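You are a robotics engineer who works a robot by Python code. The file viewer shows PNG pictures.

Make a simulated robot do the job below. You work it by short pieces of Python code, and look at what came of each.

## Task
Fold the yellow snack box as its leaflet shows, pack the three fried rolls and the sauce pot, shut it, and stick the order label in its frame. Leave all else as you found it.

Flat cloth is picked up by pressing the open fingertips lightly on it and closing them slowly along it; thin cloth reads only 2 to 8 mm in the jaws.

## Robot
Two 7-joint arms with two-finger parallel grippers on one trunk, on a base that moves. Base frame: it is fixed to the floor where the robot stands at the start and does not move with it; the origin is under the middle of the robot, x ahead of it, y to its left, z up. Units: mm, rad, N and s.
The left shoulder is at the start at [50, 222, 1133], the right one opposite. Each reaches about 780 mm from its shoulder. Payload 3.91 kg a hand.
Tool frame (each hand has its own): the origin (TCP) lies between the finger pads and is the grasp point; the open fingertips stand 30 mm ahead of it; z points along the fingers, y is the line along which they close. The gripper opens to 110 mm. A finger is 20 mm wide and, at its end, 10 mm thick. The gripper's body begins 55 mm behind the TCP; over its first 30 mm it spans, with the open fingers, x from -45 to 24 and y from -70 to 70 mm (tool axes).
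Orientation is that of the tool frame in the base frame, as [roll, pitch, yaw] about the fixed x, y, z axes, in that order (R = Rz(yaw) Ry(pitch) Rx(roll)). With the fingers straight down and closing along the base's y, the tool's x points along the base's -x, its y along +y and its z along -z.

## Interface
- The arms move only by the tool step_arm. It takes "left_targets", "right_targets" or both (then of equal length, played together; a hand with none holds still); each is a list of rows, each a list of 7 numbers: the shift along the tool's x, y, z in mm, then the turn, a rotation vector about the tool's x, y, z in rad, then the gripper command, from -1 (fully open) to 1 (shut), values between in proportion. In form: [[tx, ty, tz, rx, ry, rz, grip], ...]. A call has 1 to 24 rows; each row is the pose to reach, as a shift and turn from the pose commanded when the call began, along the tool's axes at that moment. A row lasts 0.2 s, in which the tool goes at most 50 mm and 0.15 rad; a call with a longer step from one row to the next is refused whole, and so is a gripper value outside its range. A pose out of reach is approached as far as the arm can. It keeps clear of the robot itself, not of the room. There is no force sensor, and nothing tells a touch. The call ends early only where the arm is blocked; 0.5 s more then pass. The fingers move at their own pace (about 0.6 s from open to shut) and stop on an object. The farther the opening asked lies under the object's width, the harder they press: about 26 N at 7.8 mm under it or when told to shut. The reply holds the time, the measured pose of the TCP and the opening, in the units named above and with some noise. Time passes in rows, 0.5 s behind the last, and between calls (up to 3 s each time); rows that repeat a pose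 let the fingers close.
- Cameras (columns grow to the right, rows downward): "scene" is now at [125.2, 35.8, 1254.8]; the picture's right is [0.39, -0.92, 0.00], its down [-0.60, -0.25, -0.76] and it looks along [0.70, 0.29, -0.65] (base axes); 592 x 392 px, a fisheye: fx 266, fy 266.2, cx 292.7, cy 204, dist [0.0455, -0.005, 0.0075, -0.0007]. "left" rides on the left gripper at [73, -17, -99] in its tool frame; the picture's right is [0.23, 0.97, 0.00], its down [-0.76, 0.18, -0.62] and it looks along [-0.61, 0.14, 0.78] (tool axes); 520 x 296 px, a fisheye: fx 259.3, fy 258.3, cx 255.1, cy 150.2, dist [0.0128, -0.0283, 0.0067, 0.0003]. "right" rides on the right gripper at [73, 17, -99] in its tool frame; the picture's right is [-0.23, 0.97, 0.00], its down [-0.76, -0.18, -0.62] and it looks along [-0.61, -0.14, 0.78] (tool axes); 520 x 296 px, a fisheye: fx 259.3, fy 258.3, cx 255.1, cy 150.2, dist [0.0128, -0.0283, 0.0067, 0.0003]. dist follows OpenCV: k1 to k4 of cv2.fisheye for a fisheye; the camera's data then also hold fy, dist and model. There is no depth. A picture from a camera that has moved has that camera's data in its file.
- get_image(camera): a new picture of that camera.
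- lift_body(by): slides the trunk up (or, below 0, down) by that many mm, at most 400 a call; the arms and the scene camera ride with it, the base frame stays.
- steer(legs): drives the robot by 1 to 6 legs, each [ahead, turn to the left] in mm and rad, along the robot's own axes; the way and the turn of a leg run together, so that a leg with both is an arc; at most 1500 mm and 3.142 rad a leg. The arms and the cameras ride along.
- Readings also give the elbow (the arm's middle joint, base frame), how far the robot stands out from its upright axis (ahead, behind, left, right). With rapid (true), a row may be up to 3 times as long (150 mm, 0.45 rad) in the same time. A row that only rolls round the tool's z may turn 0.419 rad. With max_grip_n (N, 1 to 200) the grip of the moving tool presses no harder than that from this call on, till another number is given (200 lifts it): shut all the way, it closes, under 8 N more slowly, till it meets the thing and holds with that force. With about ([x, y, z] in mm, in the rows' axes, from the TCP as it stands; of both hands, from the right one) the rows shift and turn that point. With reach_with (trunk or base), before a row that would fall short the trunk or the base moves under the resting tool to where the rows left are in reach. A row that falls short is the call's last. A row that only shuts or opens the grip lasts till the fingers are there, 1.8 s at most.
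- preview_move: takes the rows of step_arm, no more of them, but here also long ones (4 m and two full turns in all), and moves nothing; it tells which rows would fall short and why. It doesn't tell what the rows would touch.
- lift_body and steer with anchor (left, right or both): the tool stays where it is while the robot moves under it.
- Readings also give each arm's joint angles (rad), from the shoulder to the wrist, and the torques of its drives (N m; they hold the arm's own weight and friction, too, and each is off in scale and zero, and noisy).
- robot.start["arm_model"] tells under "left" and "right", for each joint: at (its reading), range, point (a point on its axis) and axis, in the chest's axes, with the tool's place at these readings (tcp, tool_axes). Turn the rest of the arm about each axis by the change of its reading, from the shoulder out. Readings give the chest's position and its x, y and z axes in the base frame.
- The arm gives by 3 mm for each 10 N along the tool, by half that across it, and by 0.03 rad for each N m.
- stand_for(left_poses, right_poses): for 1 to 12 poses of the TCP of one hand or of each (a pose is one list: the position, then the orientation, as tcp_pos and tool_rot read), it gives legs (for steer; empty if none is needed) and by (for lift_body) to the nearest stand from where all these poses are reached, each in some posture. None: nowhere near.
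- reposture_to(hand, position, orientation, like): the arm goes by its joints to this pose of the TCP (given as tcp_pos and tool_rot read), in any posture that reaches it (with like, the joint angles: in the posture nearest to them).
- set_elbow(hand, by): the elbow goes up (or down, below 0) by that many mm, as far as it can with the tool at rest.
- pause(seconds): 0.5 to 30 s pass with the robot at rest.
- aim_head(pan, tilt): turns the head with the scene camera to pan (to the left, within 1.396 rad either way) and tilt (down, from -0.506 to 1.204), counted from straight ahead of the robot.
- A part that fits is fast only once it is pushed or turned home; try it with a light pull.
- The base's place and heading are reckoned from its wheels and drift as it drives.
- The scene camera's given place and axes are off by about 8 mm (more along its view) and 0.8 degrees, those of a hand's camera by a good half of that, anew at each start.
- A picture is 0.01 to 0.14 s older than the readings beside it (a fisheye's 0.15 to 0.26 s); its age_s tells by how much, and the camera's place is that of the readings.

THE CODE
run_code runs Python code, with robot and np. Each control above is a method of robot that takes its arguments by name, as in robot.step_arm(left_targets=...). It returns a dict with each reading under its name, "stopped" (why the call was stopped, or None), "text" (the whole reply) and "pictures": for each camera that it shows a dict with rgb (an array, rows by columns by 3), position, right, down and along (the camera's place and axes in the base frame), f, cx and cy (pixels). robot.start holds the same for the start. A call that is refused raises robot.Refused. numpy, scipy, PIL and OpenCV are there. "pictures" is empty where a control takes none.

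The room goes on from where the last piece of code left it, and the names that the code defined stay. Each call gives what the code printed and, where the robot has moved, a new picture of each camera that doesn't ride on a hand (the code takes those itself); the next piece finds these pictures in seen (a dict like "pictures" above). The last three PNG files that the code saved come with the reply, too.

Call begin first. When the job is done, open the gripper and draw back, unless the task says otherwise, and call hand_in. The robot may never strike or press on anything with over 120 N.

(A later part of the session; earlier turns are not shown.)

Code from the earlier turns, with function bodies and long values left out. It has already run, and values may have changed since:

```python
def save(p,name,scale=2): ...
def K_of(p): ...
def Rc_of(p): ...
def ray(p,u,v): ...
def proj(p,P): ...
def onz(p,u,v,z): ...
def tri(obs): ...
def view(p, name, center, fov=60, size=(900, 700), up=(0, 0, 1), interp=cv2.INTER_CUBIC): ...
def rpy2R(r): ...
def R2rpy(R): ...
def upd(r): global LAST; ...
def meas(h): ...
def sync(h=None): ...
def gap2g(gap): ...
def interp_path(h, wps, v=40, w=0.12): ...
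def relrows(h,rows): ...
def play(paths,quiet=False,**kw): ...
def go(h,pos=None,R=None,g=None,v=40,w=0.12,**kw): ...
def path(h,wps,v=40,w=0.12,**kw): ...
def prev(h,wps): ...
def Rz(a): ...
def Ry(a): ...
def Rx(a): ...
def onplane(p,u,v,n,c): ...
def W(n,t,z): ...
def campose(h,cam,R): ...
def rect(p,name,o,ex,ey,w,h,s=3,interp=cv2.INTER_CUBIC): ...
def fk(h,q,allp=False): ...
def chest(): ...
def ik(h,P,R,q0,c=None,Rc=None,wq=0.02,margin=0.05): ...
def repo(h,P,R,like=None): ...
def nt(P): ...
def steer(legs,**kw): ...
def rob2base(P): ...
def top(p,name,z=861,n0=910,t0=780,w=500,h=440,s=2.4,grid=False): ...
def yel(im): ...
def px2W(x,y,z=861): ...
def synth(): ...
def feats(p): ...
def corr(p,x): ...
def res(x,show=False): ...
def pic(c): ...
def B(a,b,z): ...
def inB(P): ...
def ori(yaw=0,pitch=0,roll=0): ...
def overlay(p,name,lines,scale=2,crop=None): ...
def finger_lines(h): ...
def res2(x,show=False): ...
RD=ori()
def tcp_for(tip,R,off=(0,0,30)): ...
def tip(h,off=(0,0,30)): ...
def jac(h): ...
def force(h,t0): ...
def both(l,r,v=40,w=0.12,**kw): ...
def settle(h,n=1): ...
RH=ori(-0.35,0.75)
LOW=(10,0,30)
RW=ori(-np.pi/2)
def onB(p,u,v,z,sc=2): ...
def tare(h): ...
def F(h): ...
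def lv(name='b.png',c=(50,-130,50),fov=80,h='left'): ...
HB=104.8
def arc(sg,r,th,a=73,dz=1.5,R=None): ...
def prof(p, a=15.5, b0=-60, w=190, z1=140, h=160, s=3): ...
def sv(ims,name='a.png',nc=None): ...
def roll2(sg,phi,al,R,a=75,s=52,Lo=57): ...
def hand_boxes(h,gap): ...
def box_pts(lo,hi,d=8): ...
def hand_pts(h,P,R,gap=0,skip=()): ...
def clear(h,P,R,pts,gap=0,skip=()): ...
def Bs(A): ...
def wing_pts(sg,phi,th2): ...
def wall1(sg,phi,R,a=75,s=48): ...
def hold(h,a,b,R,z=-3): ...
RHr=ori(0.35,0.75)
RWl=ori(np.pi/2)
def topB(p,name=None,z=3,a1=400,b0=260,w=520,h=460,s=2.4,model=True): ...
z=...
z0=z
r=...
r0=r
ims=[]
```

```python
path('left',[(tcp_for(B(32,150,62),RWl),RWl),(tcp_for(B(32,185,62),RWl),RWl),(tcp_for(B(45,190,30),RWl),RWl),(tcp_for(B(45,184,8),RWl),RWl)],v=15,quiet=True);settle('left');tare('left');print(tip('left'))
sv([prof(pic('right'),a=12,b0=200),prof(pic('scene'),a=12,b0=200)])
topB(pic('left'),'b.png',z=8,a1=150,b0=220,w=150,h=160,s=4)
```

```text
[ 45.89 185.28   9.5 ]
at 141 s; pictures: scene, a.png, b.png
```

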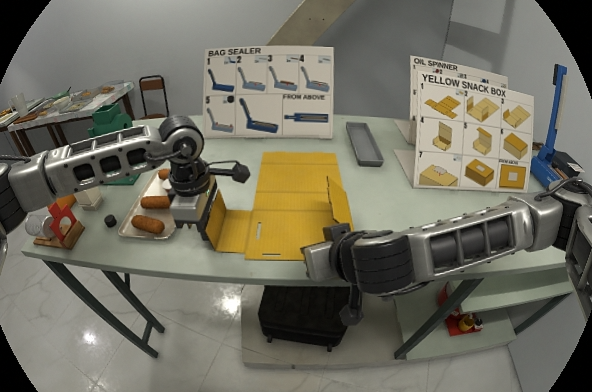

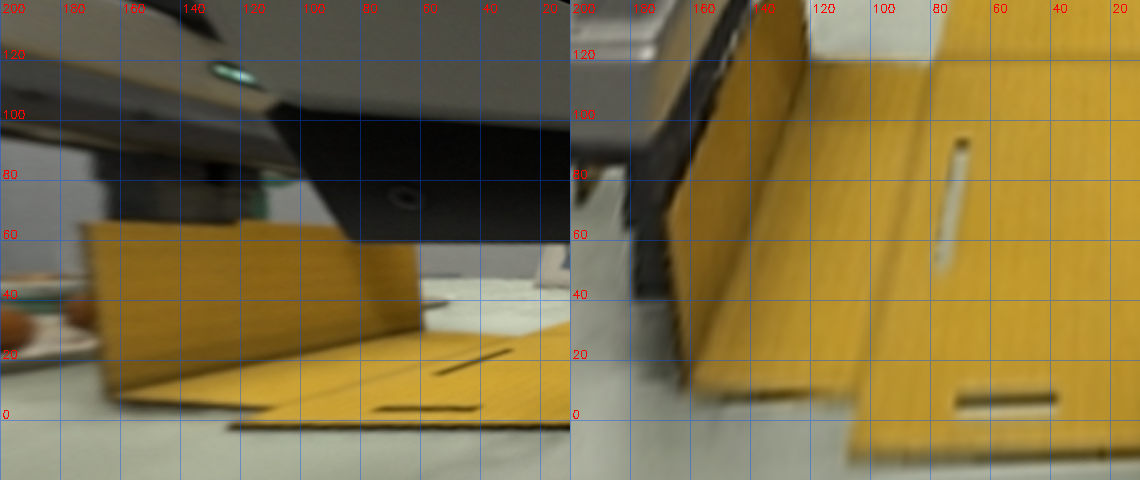

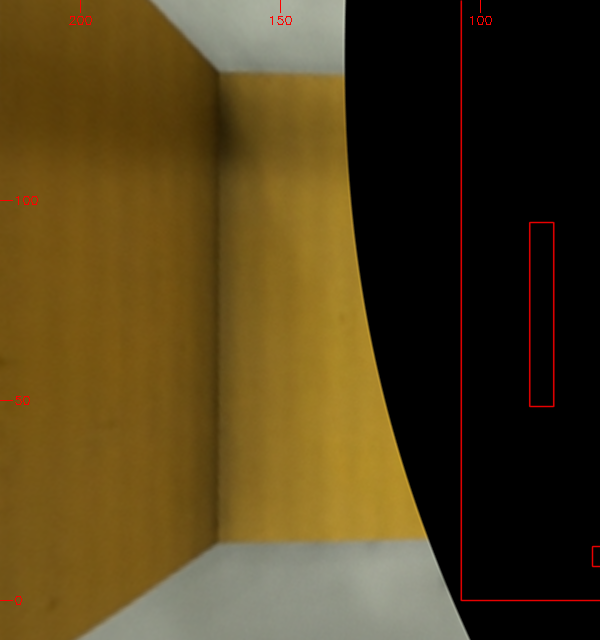

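```python
go('left',tcp_for(B(45,181,1.5),RWl),quiet=True);print(tip('left'),F('left'))
for r in [62,60,58,56.5,55]:
    path('left',[arc(1,r,0,a=45,dz=1.5,R=RWl)],quiet=True);f=F('left');print(r,tip('left'),f,F('right'))
    if f[1]>4.5: break
r0=r;ims=[]
for seq in [[(0,3),(0,7),(0,11)],[(0,16),(0,21),(0,26)],[(0.5,32),(1,38),(2,44)]]:
    path('left',[arc(1,r0-dr,t,a=45,dz=1.5,R=RWl) for dr,t in seq],quiet=True);print(seq[-1],tip('left'),F('left'),F('right'))
    ims.append(prof(pic('right'),a=12,b0=200))
    if F('left')[1]>12: break
sv(ims)
```

```text
[ 46.51 182.05   3.1 ] [-0.6 -0.1  0.8]
62 [ 45.28 178.35   2.3 ] [-0.2 -0.5  0.9] [-0.8 -4.5 13.6]
60 [ 45.26 175.34   2.  ] [-0.4 -0.1  1.1] [-1.1 -4.8 14.1]
58 [ 46.22 175.17   2.2 ] [-0.4  0.3 -0.1] [-0.2 -4.1 12.7]
56.5 [ 46.44 174.66   2.2 ] [0.3 3.2 1.5] [ 0.1 -4.6 13.1]
55 [ 45.49 174.74   2.7 ] [0.1 5.7 0.9] [ 0.6 -5.  12.3]
(0, 11) [ 45.45 172.02  13.9 ] [ 1.2  3.6 -0.3] [-0.4 -4.5 13.1]
(0, 26) [ 45.46 166.77  24.3 ] [-0.8  3.4 -0.5] [-0.3 -5.  13.2]
(2, 44) [ 46.23 155.22  39.  ] [-0.7  3.5  0.5] [-0.8 -4.9 13.8]
at 147 s; pictures: scene, a.png
```

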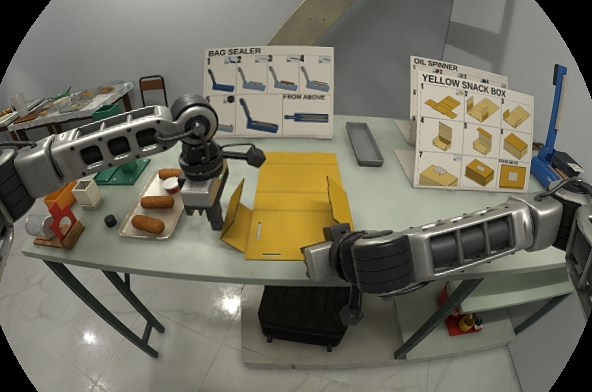

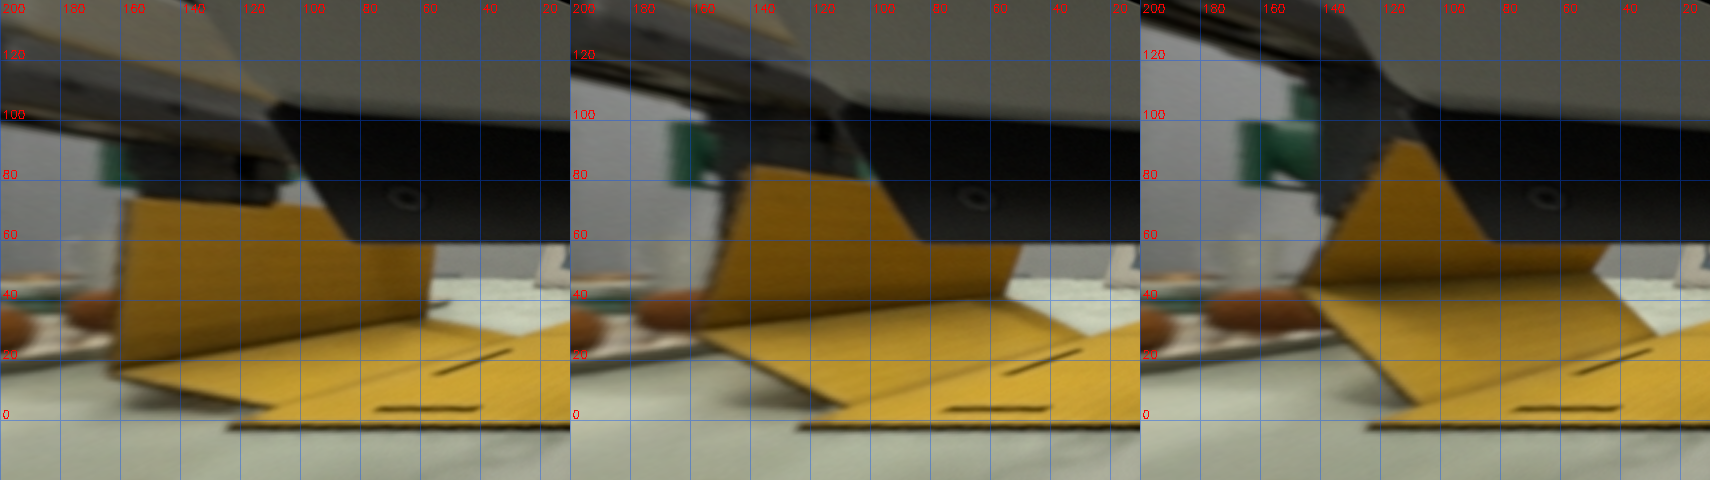

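```python
seq=[(52,45),(60,47),(68,52),(76,58),(84,64),(92,70),(100,75),(110,75),(120,75),(128,75)]
path('left',[wall1(1,ph,RWl,a=a) for ph,a in seq],quiet=True);print(tip('left'),F('left'),F('right'))
for ph in [133,137,140]:
    path('left',[wall1(1,ph,RWl)],quiet=True);f=F('left');print(ph,tip('left'),f,F('right'))
    if np.linalg.norm(f)>5: break
i1=[prof(pic('right'),a=13,b0=150),prof(pic('scene'),a=13,b0=150)]
upd(robot.pause(seconds=1.5))
path('left',[wall1(1,ph,RWl) for ph in [130,120,110,100,90]]+[(tcp_for(B(75,135,55),RWl),RWl),(tcp_for(B(75,135,110),RWl),RWl)],quiet=True)
sv(i1+[prof(pic('right'),a=13,b0=150),prof(pic('scene'),a=13,b0=150)],nc=2)
```

```text
[75.52 89.99 44.  ] [-0.7  1.2  0.4] [ 0.3 -3.8 12.6]
133 [75.8 85.8 42. ] [-0.7  1.2  1. ] [-0.9 -3.3 15. ]
137 [76.54 84.03 39.7 ] [-0.5  1.4  0.9] [-0.3 -3.  14.4]
140 [75.98 81.91 38.  ] [-0.9  1.4  1.7] [-0.6 -2.9 14.8]
at 154 s; pictures: scene, a.png
```

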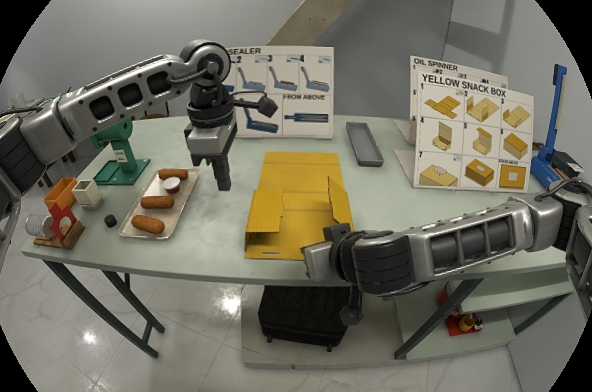

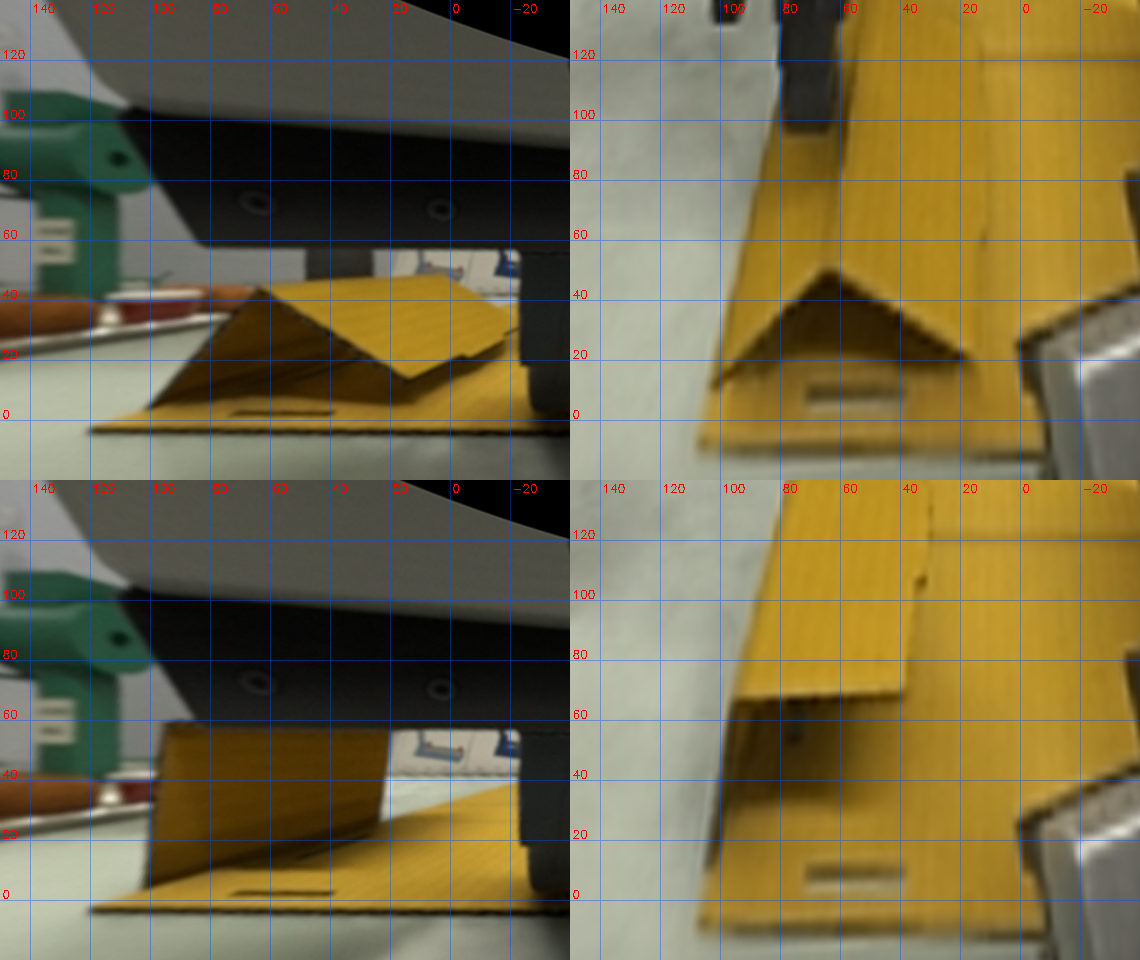

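```python
def tuck(sg,phi,al,R,a=73,s=48,db=0):
    ph,A=np.radians([phi,al]);H=np.array([HB+57*np.cos(ph),3+57*np.sin(ph)])
    d=np.array([np.cos(A),np.sin(A)]);n=np.array([np.sin(A),-np.cos(A)])
    c=H+s*d+3*n
    return (tcp_for(B(a,sg*(c[0]-10)+db,c[1]),R),R)
Pr,Rr=meas('right');P2=tcp_for(B(12,-55,3),RHr,LOW)
for ph,al in [(97,180),(100,200),(100,220),(97,235),(90,250)]:
    P,R=tuck(1,ph,al,RWl,a=76);hp=hand_pts('left',P,R)
    print(al,inB(P)-[0,0,30],clear('right',Pr,Rr,hp),clear('right',P2,Rr,hp),clear('left',P,R,wing_pts(-1,103,31)))
topB(pic('scene'),'a.png')
```

```text
180 [76.   39.85 62.58] ('body', 50.5) ('body', 58.6) ('cam', 74.4)
200 [76.   38.77 45.54] ('body', 38.3) ('body', 46.9) ('cam', 57.4)
220 [76.   46.2  30.58] ('body', 31.2) ('body', 42.4) ('cam', 42.4)
235 [76.   57.86 21.98] ('body', 32.3) ('body', 47.0) ('cam', 33.8)
250 [76.   75.56 15.92] ('body', 41.5) ('body', 59.6) ('cam', 32.3)
at 154 s; pictures: a.png
```

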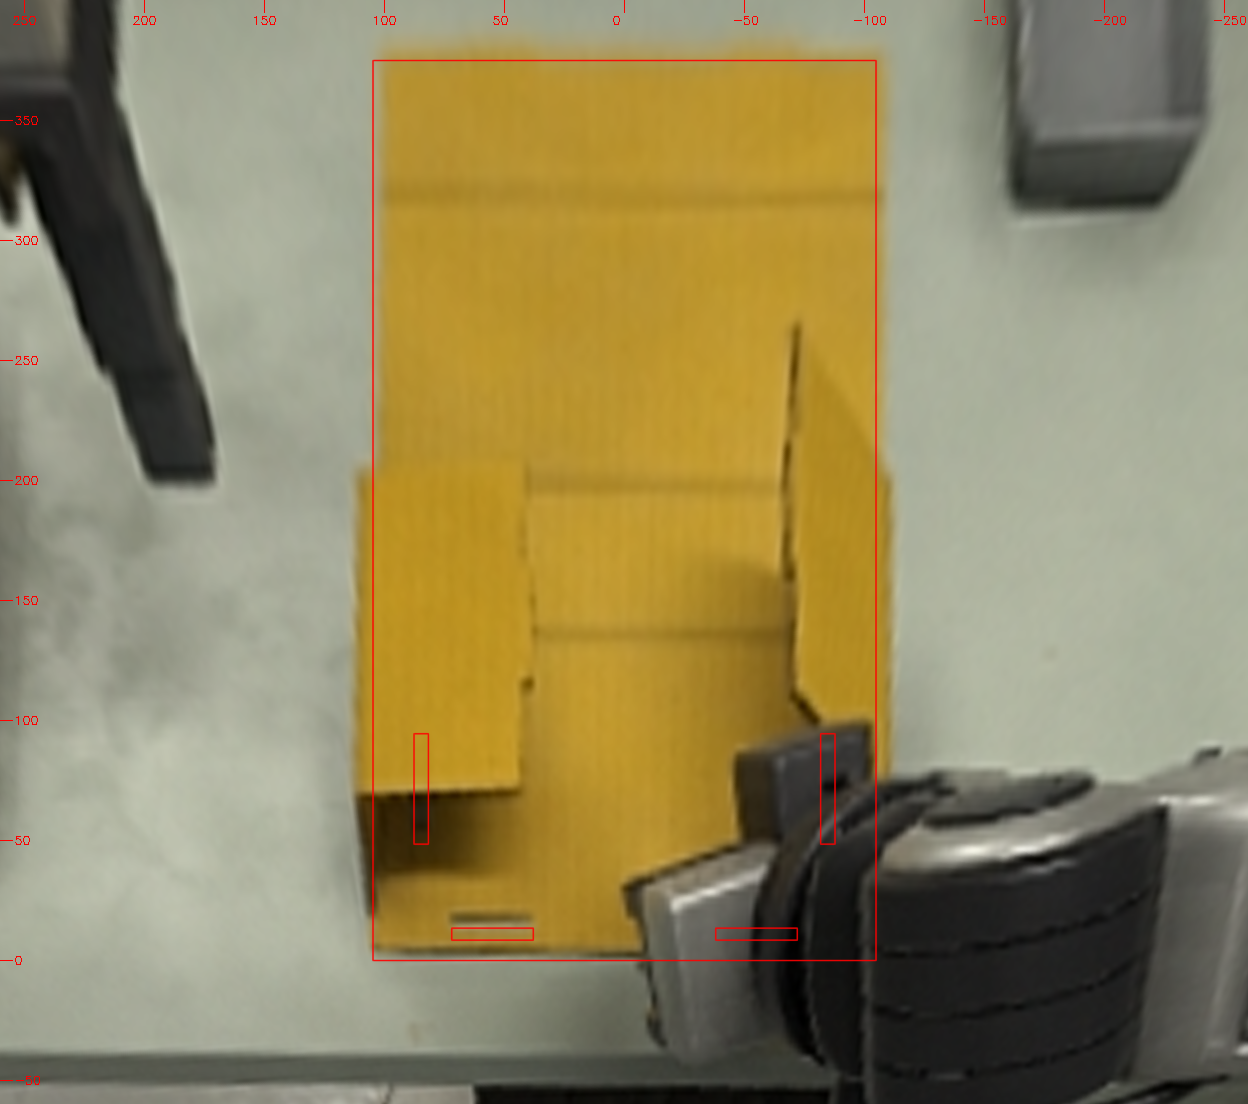

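```python
path('left',[(tcp_for(B(75,42,100),RWl),RWl),(tcp_for(B(75,40,72),RWl),RWl)],quiet=True);settle('left');tare('left')
ims=[]
for seq in [[(97,178),(98,188),(99,198),(99,206)],[(98,214),(97,222),(96,228)],[(95,233),(93,238),(92,242)]]:
    path('left',[tuck(1,ph,al,RWl,a=75,db=-1.5) for ph,al in seq],quiet=True);print(seq[-1],tip('left'),F('left'),F('right'))
    ims.append(prof(pic('right'),a=14,b0=130,w=130,z1=80,h=100,s=4.5))
    if np.linalg.norm(F('left'))>10: break
sv(ims)
```

```text
(99, 206) [74.53 40.   40.  ] [ 0.2 -0.4  1.2] [-1.3 -2.8 15.4]
(96, 228) [74.57 51.11 25.  ] [-0.3 -1.   2.2] [-1.  -2.4 15. ]
(92, 242) [74.12 66.   18.2 ] [ 0.1 -1.2  0.5] [-0.6 -2.3 14.4]
at 159 s; pictures: scene, a.png
```

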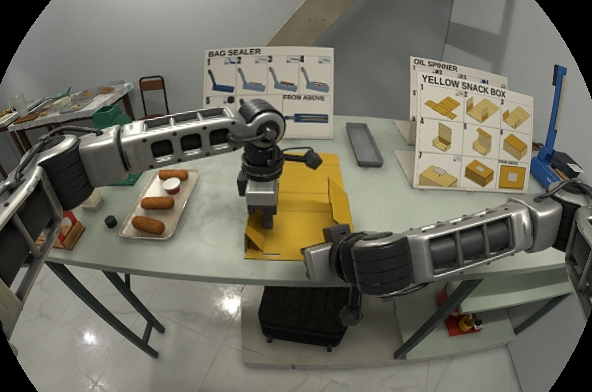

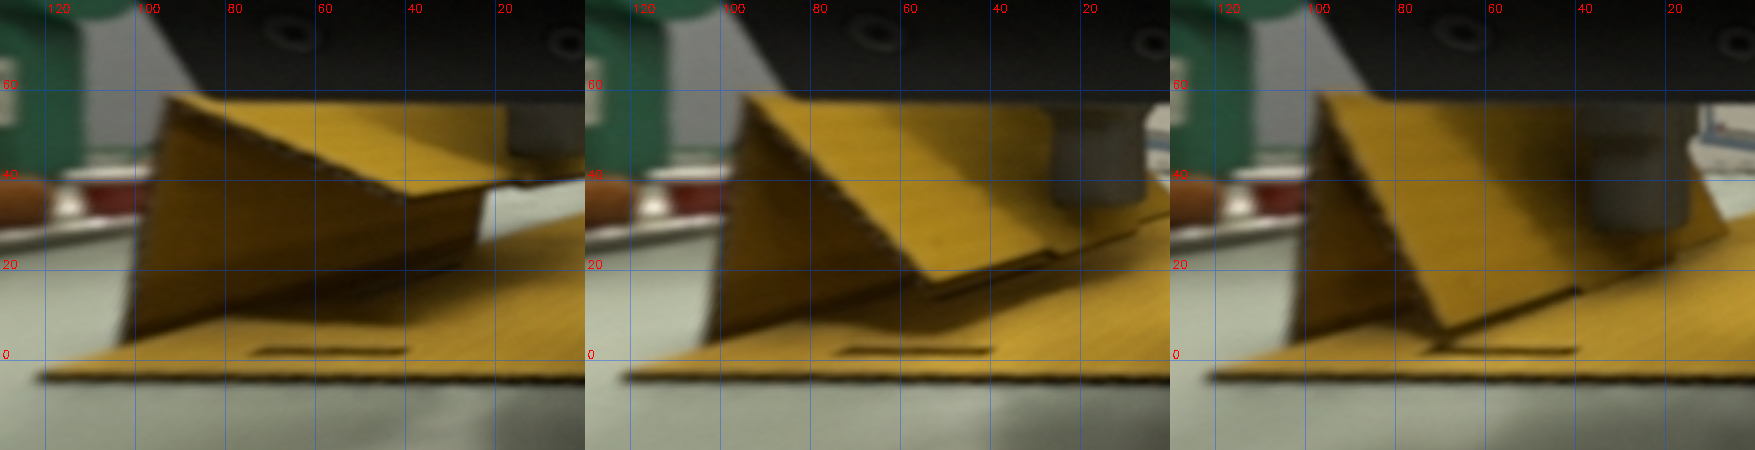

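```python
ims=[]
for b,z in [(67,18),(70,17),(72.5,16.5),(75,16),(77,15.5),(79,15)]:
    go('left',tcp_for(B(75,b,z),RWl),quiet=True);f=F('left');print(b,tip('left'),f,F('right'))
    ims.append(prof(pic('right'),a=14,b0=120,w=100,z1=70,h=80,s=5))
    if np.linalg.norm(f)>6: break
sv(ims,nc=3)
```

```text
67 [73.26 66.25 17.  ] [-0.3 -0.8  1.9] [-1.1 -2.8 14.9]
70 [74.36 70.51 17.5 ] [-0.2 -1.1  1.6] [-0.3 -2.5 14.4]
72.5 [73.66 72.78 16.6 ] [-0.  -1.   1.3] [-0.6 -2.3 14.6]
75 [73.19 73.33 15.5 ] [ 0.  -0.9  1.3] [-0.2 -2.6 14.4]
77 [73.64 76.74 15.4 ] [-0.  -0.9  1.3] [ 0.1 -2.2 13.9]
79 [72.38 77.13 15.6 ] [ 0.2 -3.5  1.6] [ 0.3 -1.8 13.9]
at 162 s; pictures: scene, a.png
```

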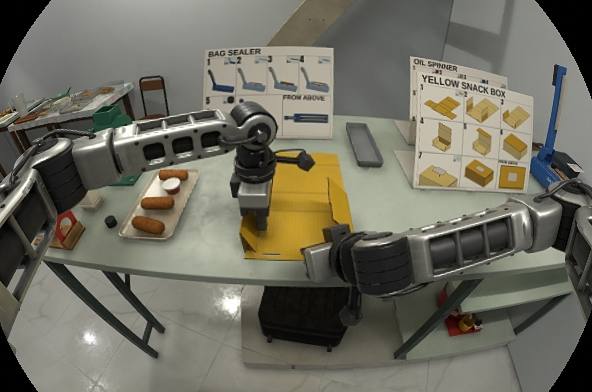

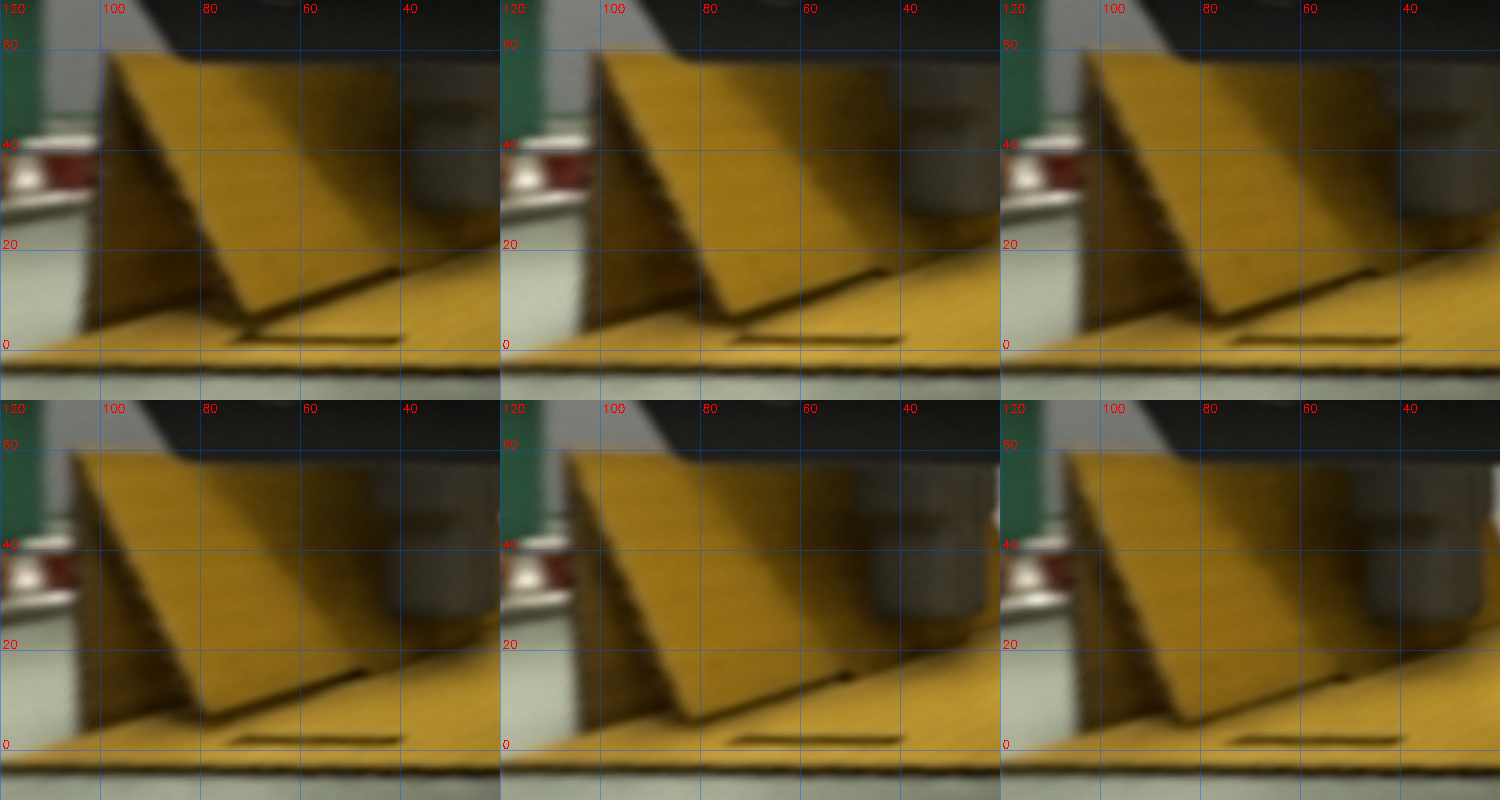

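```python
go('left',tcp_for(B(75,79.5,13),RWl),quiet=True);print(tip('left'),F('left'))
ims=[prof(pic('right'),a=14,b0=120,w=100,z1=70,h=80,s=5)]
for b in [74,68,55]:
    go('left',tcp_for(B(75,b,13),RWl),v=4,quiet=True);print(tip('left'),F('left'))
    ims.append(prof(pic('right'),a=14,b0=120,w=100,z1=70,h=80,s=5))
sv(ims,nc=2)
p=pic('left');view(p,'b.png',B(72,85,10),fov=70,size=(900,600))
```

```text
[73.74 78.62 12.8 ] [-0.7 -3.1  3.3]
[73.81 73.64 12.8 ] [-0.4  0.4  0.7]
[72.26 68.07 13.2 ] [-0.4  0.5  1.4]
[74.06 56.12 13.4 ] [-0.2 -0.  -0.1]
at 166 s; pictures: scene, a.png, b.png
```

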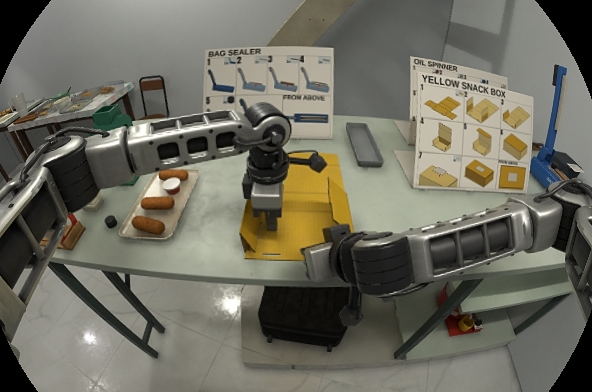

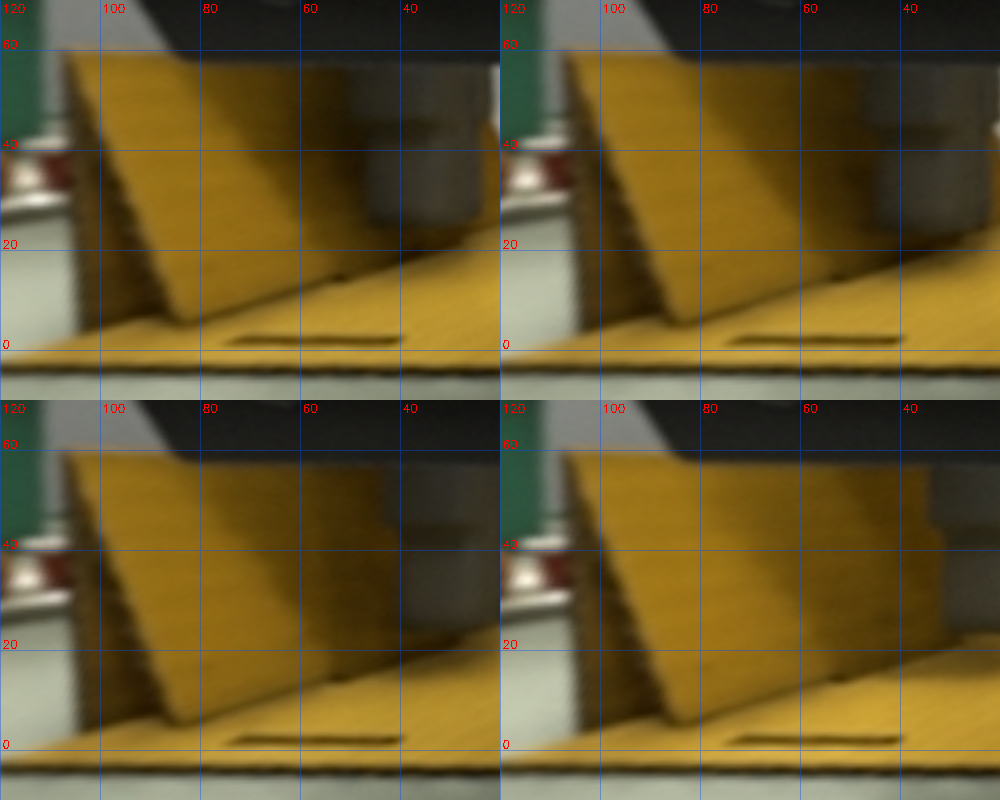

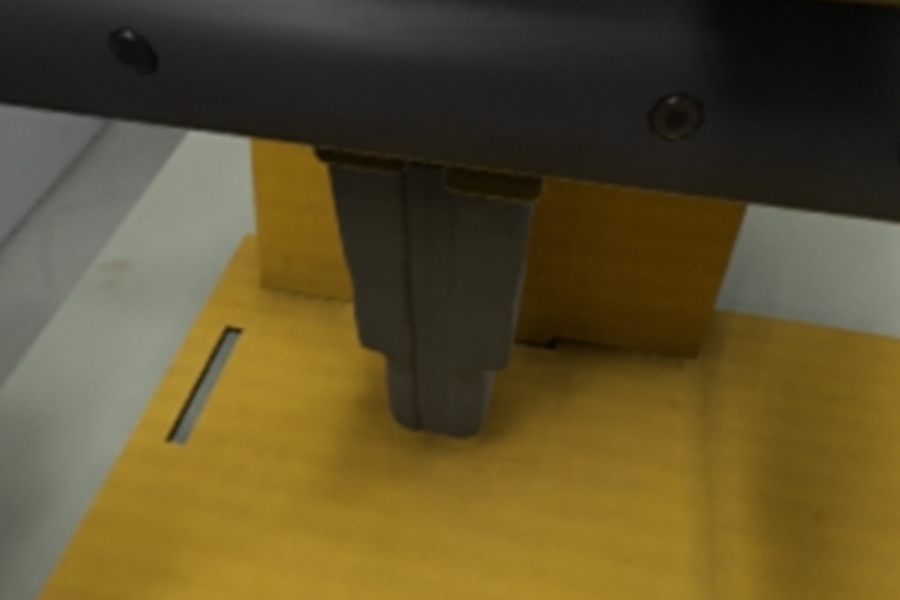

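```python
path('left',[(tcp_for(B(75,60,150),RWl),RWl),(B(60,200,200),RWl)],quiet=True)
path('right',[(tcp_for(B(16,-35,15),RHr,LOW),RHr),(tcp_for(B(-15,-35,40),RHr,LOW),RHr),(B(-20,-80,110),RHr),(B(20,-170,170),ori(0.1,0.35)),(B(60,-170,200),RW)],v=25,quiet=True)
path('left',[(B(20,170,170),ori(-0.1,0.35)),(B(-20,80,110),RH),(tcp_for(B(5,35,35),RH,LOW),RH)],quiet=True)
hold('left',16,35,RH,z=-4)
path('right',[(tcp_for(B(75,-55,150),RW),RW),(tcp_for(B(75,-55,125),RW),RW)],quiet=True);settle('right');tare('right')
sv([prof(pic('left'),a=16,b0=0),prof(pic('scene'),a=19,b0=0)])
topB(pic('right'),'b.png',z=104,a1=150,b0=0,w=150,h=160,s=4,model=False)
```

```text
hold [15.86 32.92  4.3 ] [-1.5  2.4 12.3]
at 184 s; pictures: scene, a.png, b.png
```

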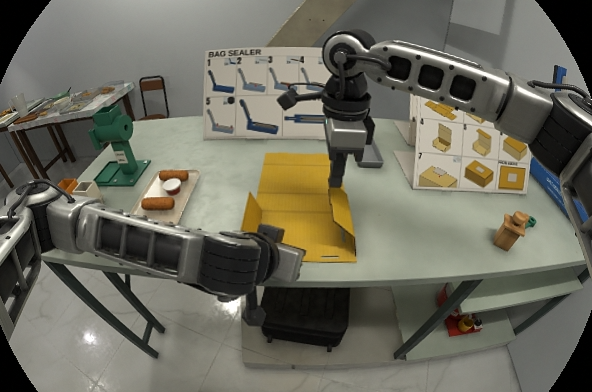

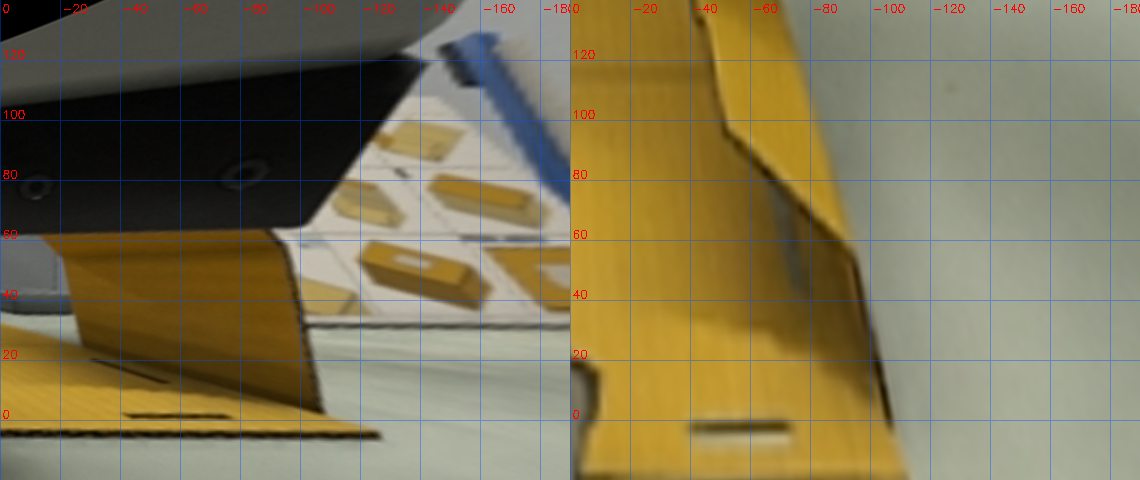

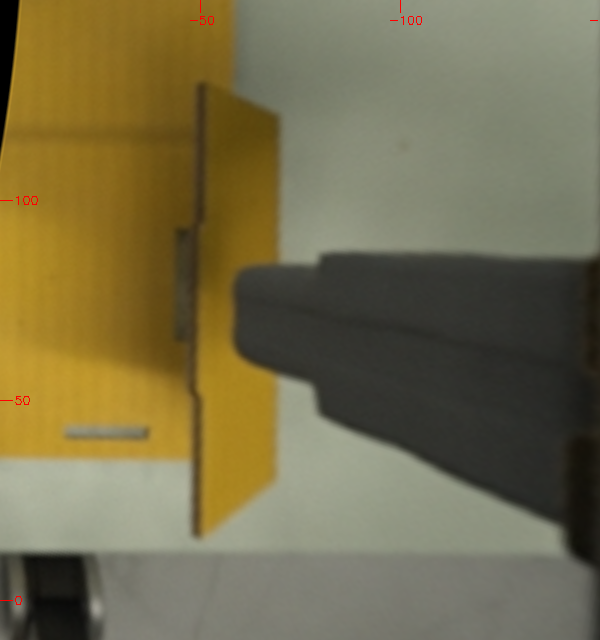

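```python
def edgep(sg,phi,al,R,a=73,db=0):
    ph,A=np.radians([phi,al]);H=np.array([HB+57*np.cos(ph),3+57*np.sin(ph)])
    d=np.array([np.cos(A),np.sin(A)]);n=np.array([np.sin(A),-np.cos(A)])
    c=H+62*d+3*n
    return (tcp_for(B(a,sg*(c[0]+1)+db,c[1]),R),R)
go('right',tcp_for(B(73,-52,112),RW),quiet=True)
ims=[]
for seq in [[(103,134),(101,140),(99,146),(97,152)],[(96,160),(95,168),(95,176),(95,182)]]:
    path('right',[edgep(-1,ph,al,RW,db=-2) for ph,al in seq],quiet=True);print(seq[-1],tip('right'),F('right'),F('left'))
    ims+=[prof(pic('left'),a=16,b0=0,w=140,z1=110,h=120,s=4),prof(pic('scene'),a=17,b0=0,w=140,z1=110,h=120,s=4)]
    if np.linalg.norm(F('right'))>10: break
sv(ims,nc=2)
```

```text
(97, 152) [ 75.72 -48.34  93.8 ] [1.4 0.9 0.1] [-0.7  2.  11.8]
(95, 182) [ 76.11 -42.28  64.  ] [ 0.5  0.1 -0.7] [-0.8  2.4 12.1]
at 187 s; pictures: scene, a.png
```

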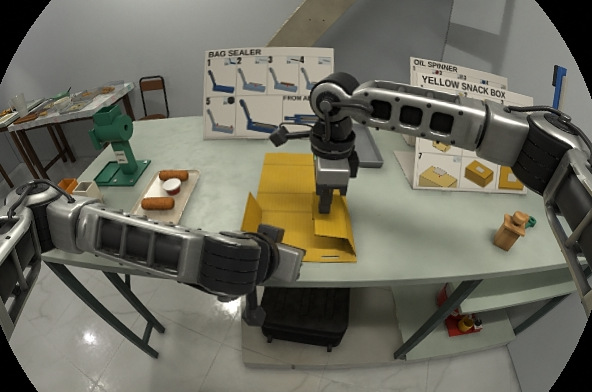

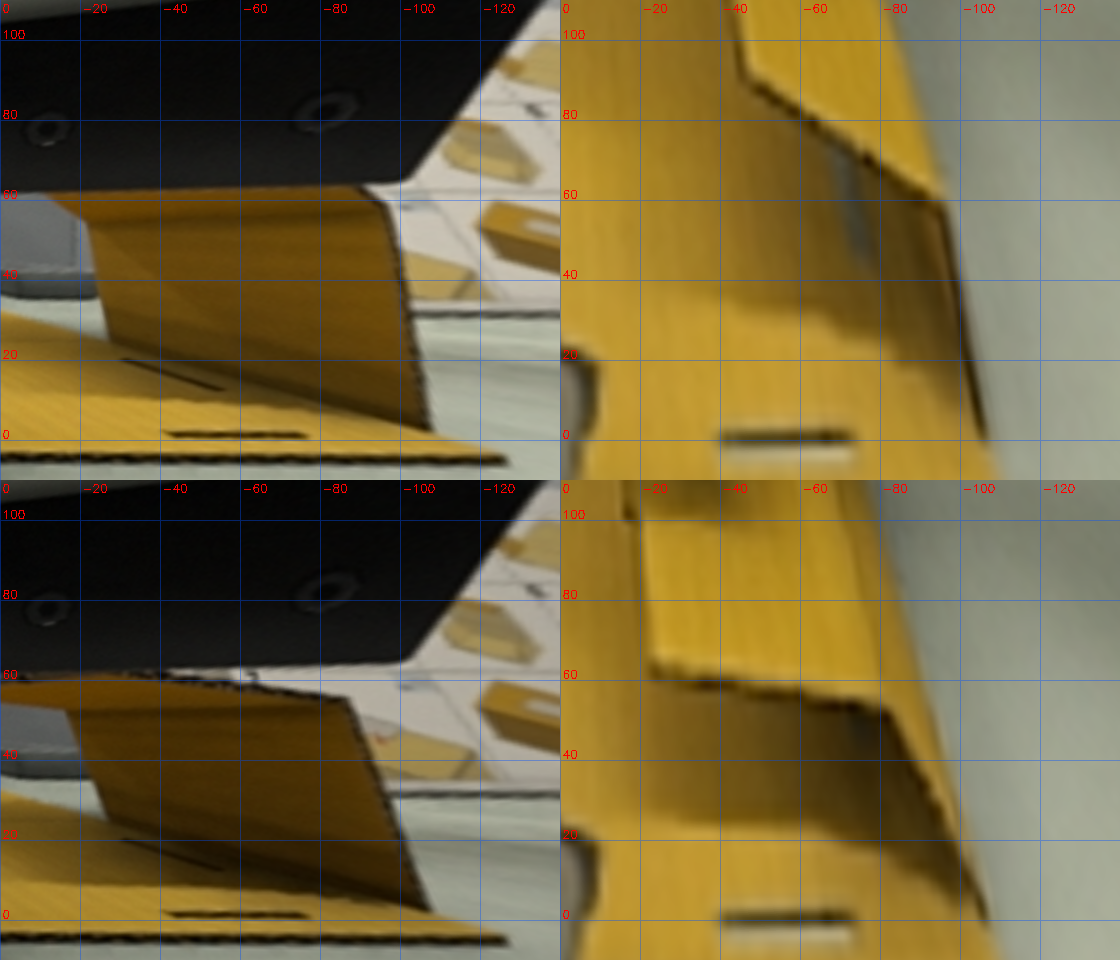

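```python
Pl,Rl_=meas('left')
seqs=[[(112,178),(112,186),(112,194),(111,202)],[(109,210),(106,217),(103,224)],[(100,230),(97,235),(94,239)]]
for s_ in seqs:
    P,R=tuck(-1,*s_[-1],RW,a=74,db=-2);print(inB(P)-[0,0,30],clear('left',Pl,Rl_,hand_pts('right',P,R)))
ims=[]
for seq in seqs:
    path('right',[tuck(-1,ph,al,RW,a=74,db=-2) for ph,al in seq],v=8,quiet=True);print(seq[-1],tip('right'),F('right'),F('left'))
    ims+=[prof(pic('left'),a=16,b0=0,w=130,z1=80,h=100,s=4.5)]
    if np.linalg.norm(F('right'))>10: break
sv(ims)
```

```text
[ 74.   -30.74  41.01] ('body', 31.4)
[ 74.   -47.37  27.35] ('body', 28.9)
[ 74.   -65.53  20.26] ('body', 33.9)
(111, 202) [ 77.47 -30.86  44.2 ] [0.6 1.4 0.1] [-1.   1.8 11.8]
(103, 224) [ 75.91 -46.94  28.9 ] [0.8 2.  0.6] [-0.5  1.7 11.7]
(94, 239) [ 76.59 -65.75  21.9 ] [ 0.9  1.1 -1.4] [-0.9  1.9 12. ]
at 191 s; pictures: scene, a.png
```

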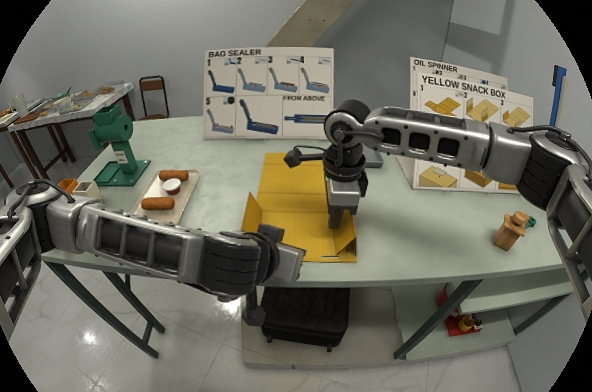

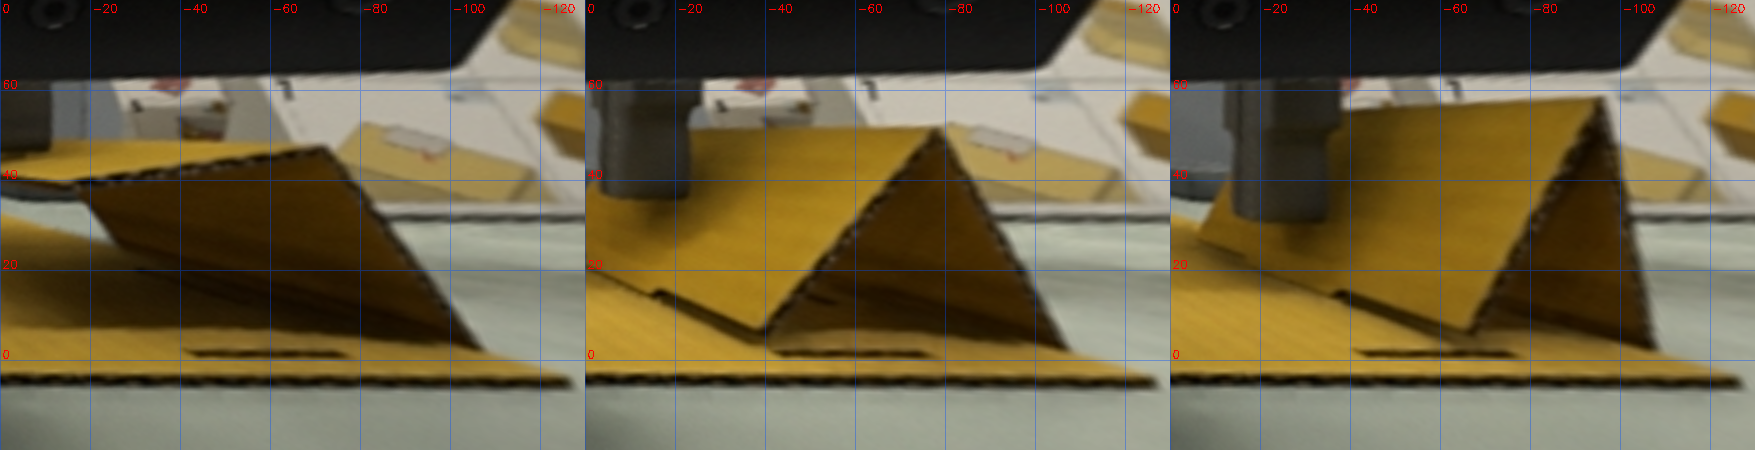

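```python
ims=[]
for b,z in [(71,17),(75,15.5),(78,15),(80,14.5),(82,14),(83.5,13.5),(85,13)]:
    go('right',tcp_for(B(74,-b,z),RW),quiet=True);f=F('right');print(b,tip('right'),f,F('left'))
    ims.append(prof(pic('left'),a=16,b0=-25,w=100,z1=70,h=80,s=5))
    if np.linalg.norm(f)>4.5: break
sv(ims,nc=4)
```

```text
71 [ 75.98 -69.    17.9 ] [ 0.4  1.4 -0.8] [-1.   1.6 12. ]
75 [ 76.29 -75.23  16.9 ] [ 0.7  1.1 -0.4] [-0.8  1.8 11.8]
78 [ 75.5  -78.01  16.6 ] [ 0.8  1.1 -1.3] [-0.5  1.8 11.7]
80 [ 77.16 -79.12  16.6 ] [ 1.   2.5 -1.2] [-1.3  1.9 12.2]
82 [ 75.71 -80.55  17.8 ] [ 0.6  3.4 -0.8] [-1.   1.1 12.1]
83.5 [ 75.61 -81.97  16.7 ] [ 0.5  3.5 -0.2] [-0.6  0.8 11.7]
85 [ 75.2  -83.33  15.6 ] [0.7 4.7 0.3] [ 0.4 -1.2 11.8]
at 194 s; pictures: scene, a.png
```

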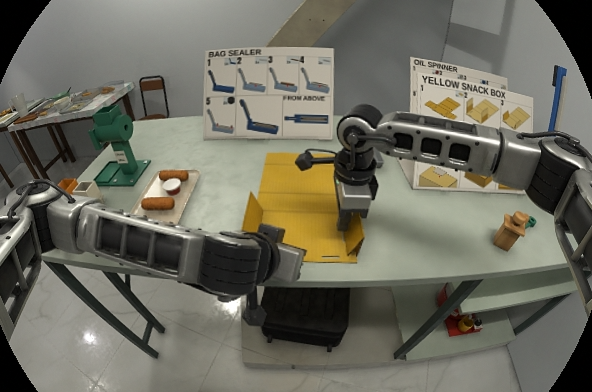

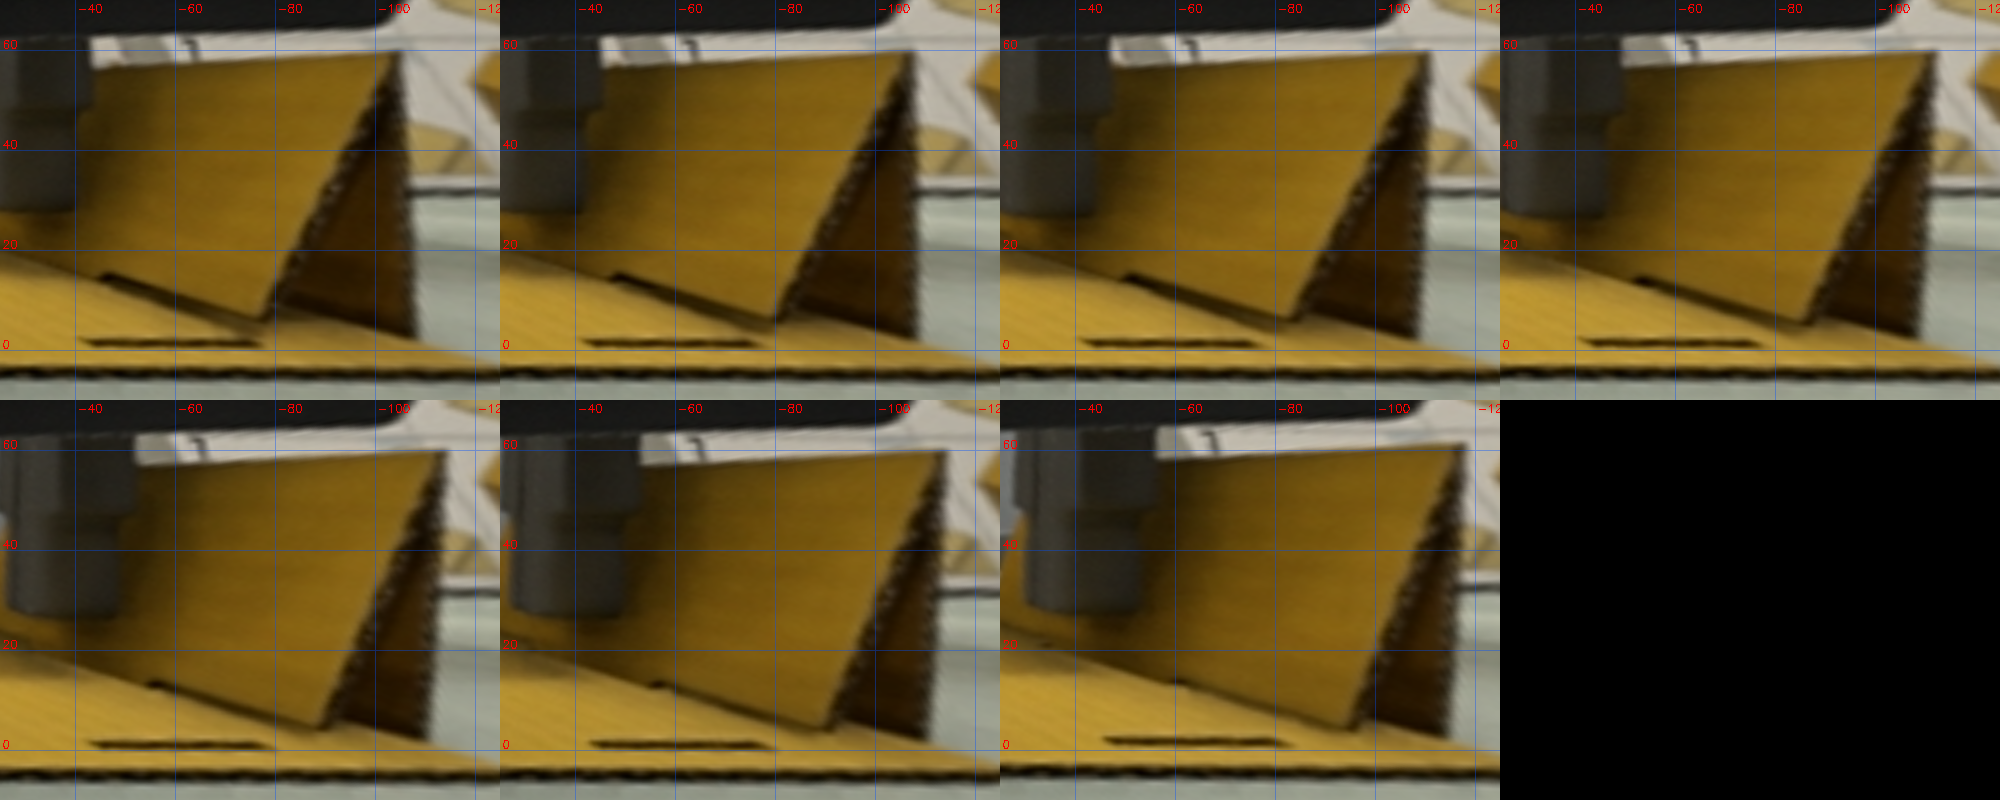

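```python
go('right',tcp_for(B(74,-60,13),RW),v=5,quiet=True)
p=pic('right');i1=view(p,None,B(72,-88,10),fov=70,size=(750,500))
i2=prof(pic('left'),a=16,b0=-10,w=150,z1=85,h=100,s=5);sv([i1,i2])
path('right',[(tcp_for(B(74,-60,130),RW),RW),(B(100,-260,200),RW)],quiet=True)
path('left',[(tcp_for(B(16,35,15),RH,LOW),RH),(tcp_for(B(-15,35,40),RH,LOW),RH),(B(-20,80,110),RH),(B(20,170,170),ori(-0.1,0.35)),(B(100,260,200),RD)],v=25,quiet=True)
p=pic('scene');topB(p,'b.png');view(p,'c.png',B(130,0,20),fov=55,size=(1200,900))
```

```text
at 202 s; pictures: scene, a.png, b.png, c.png
```

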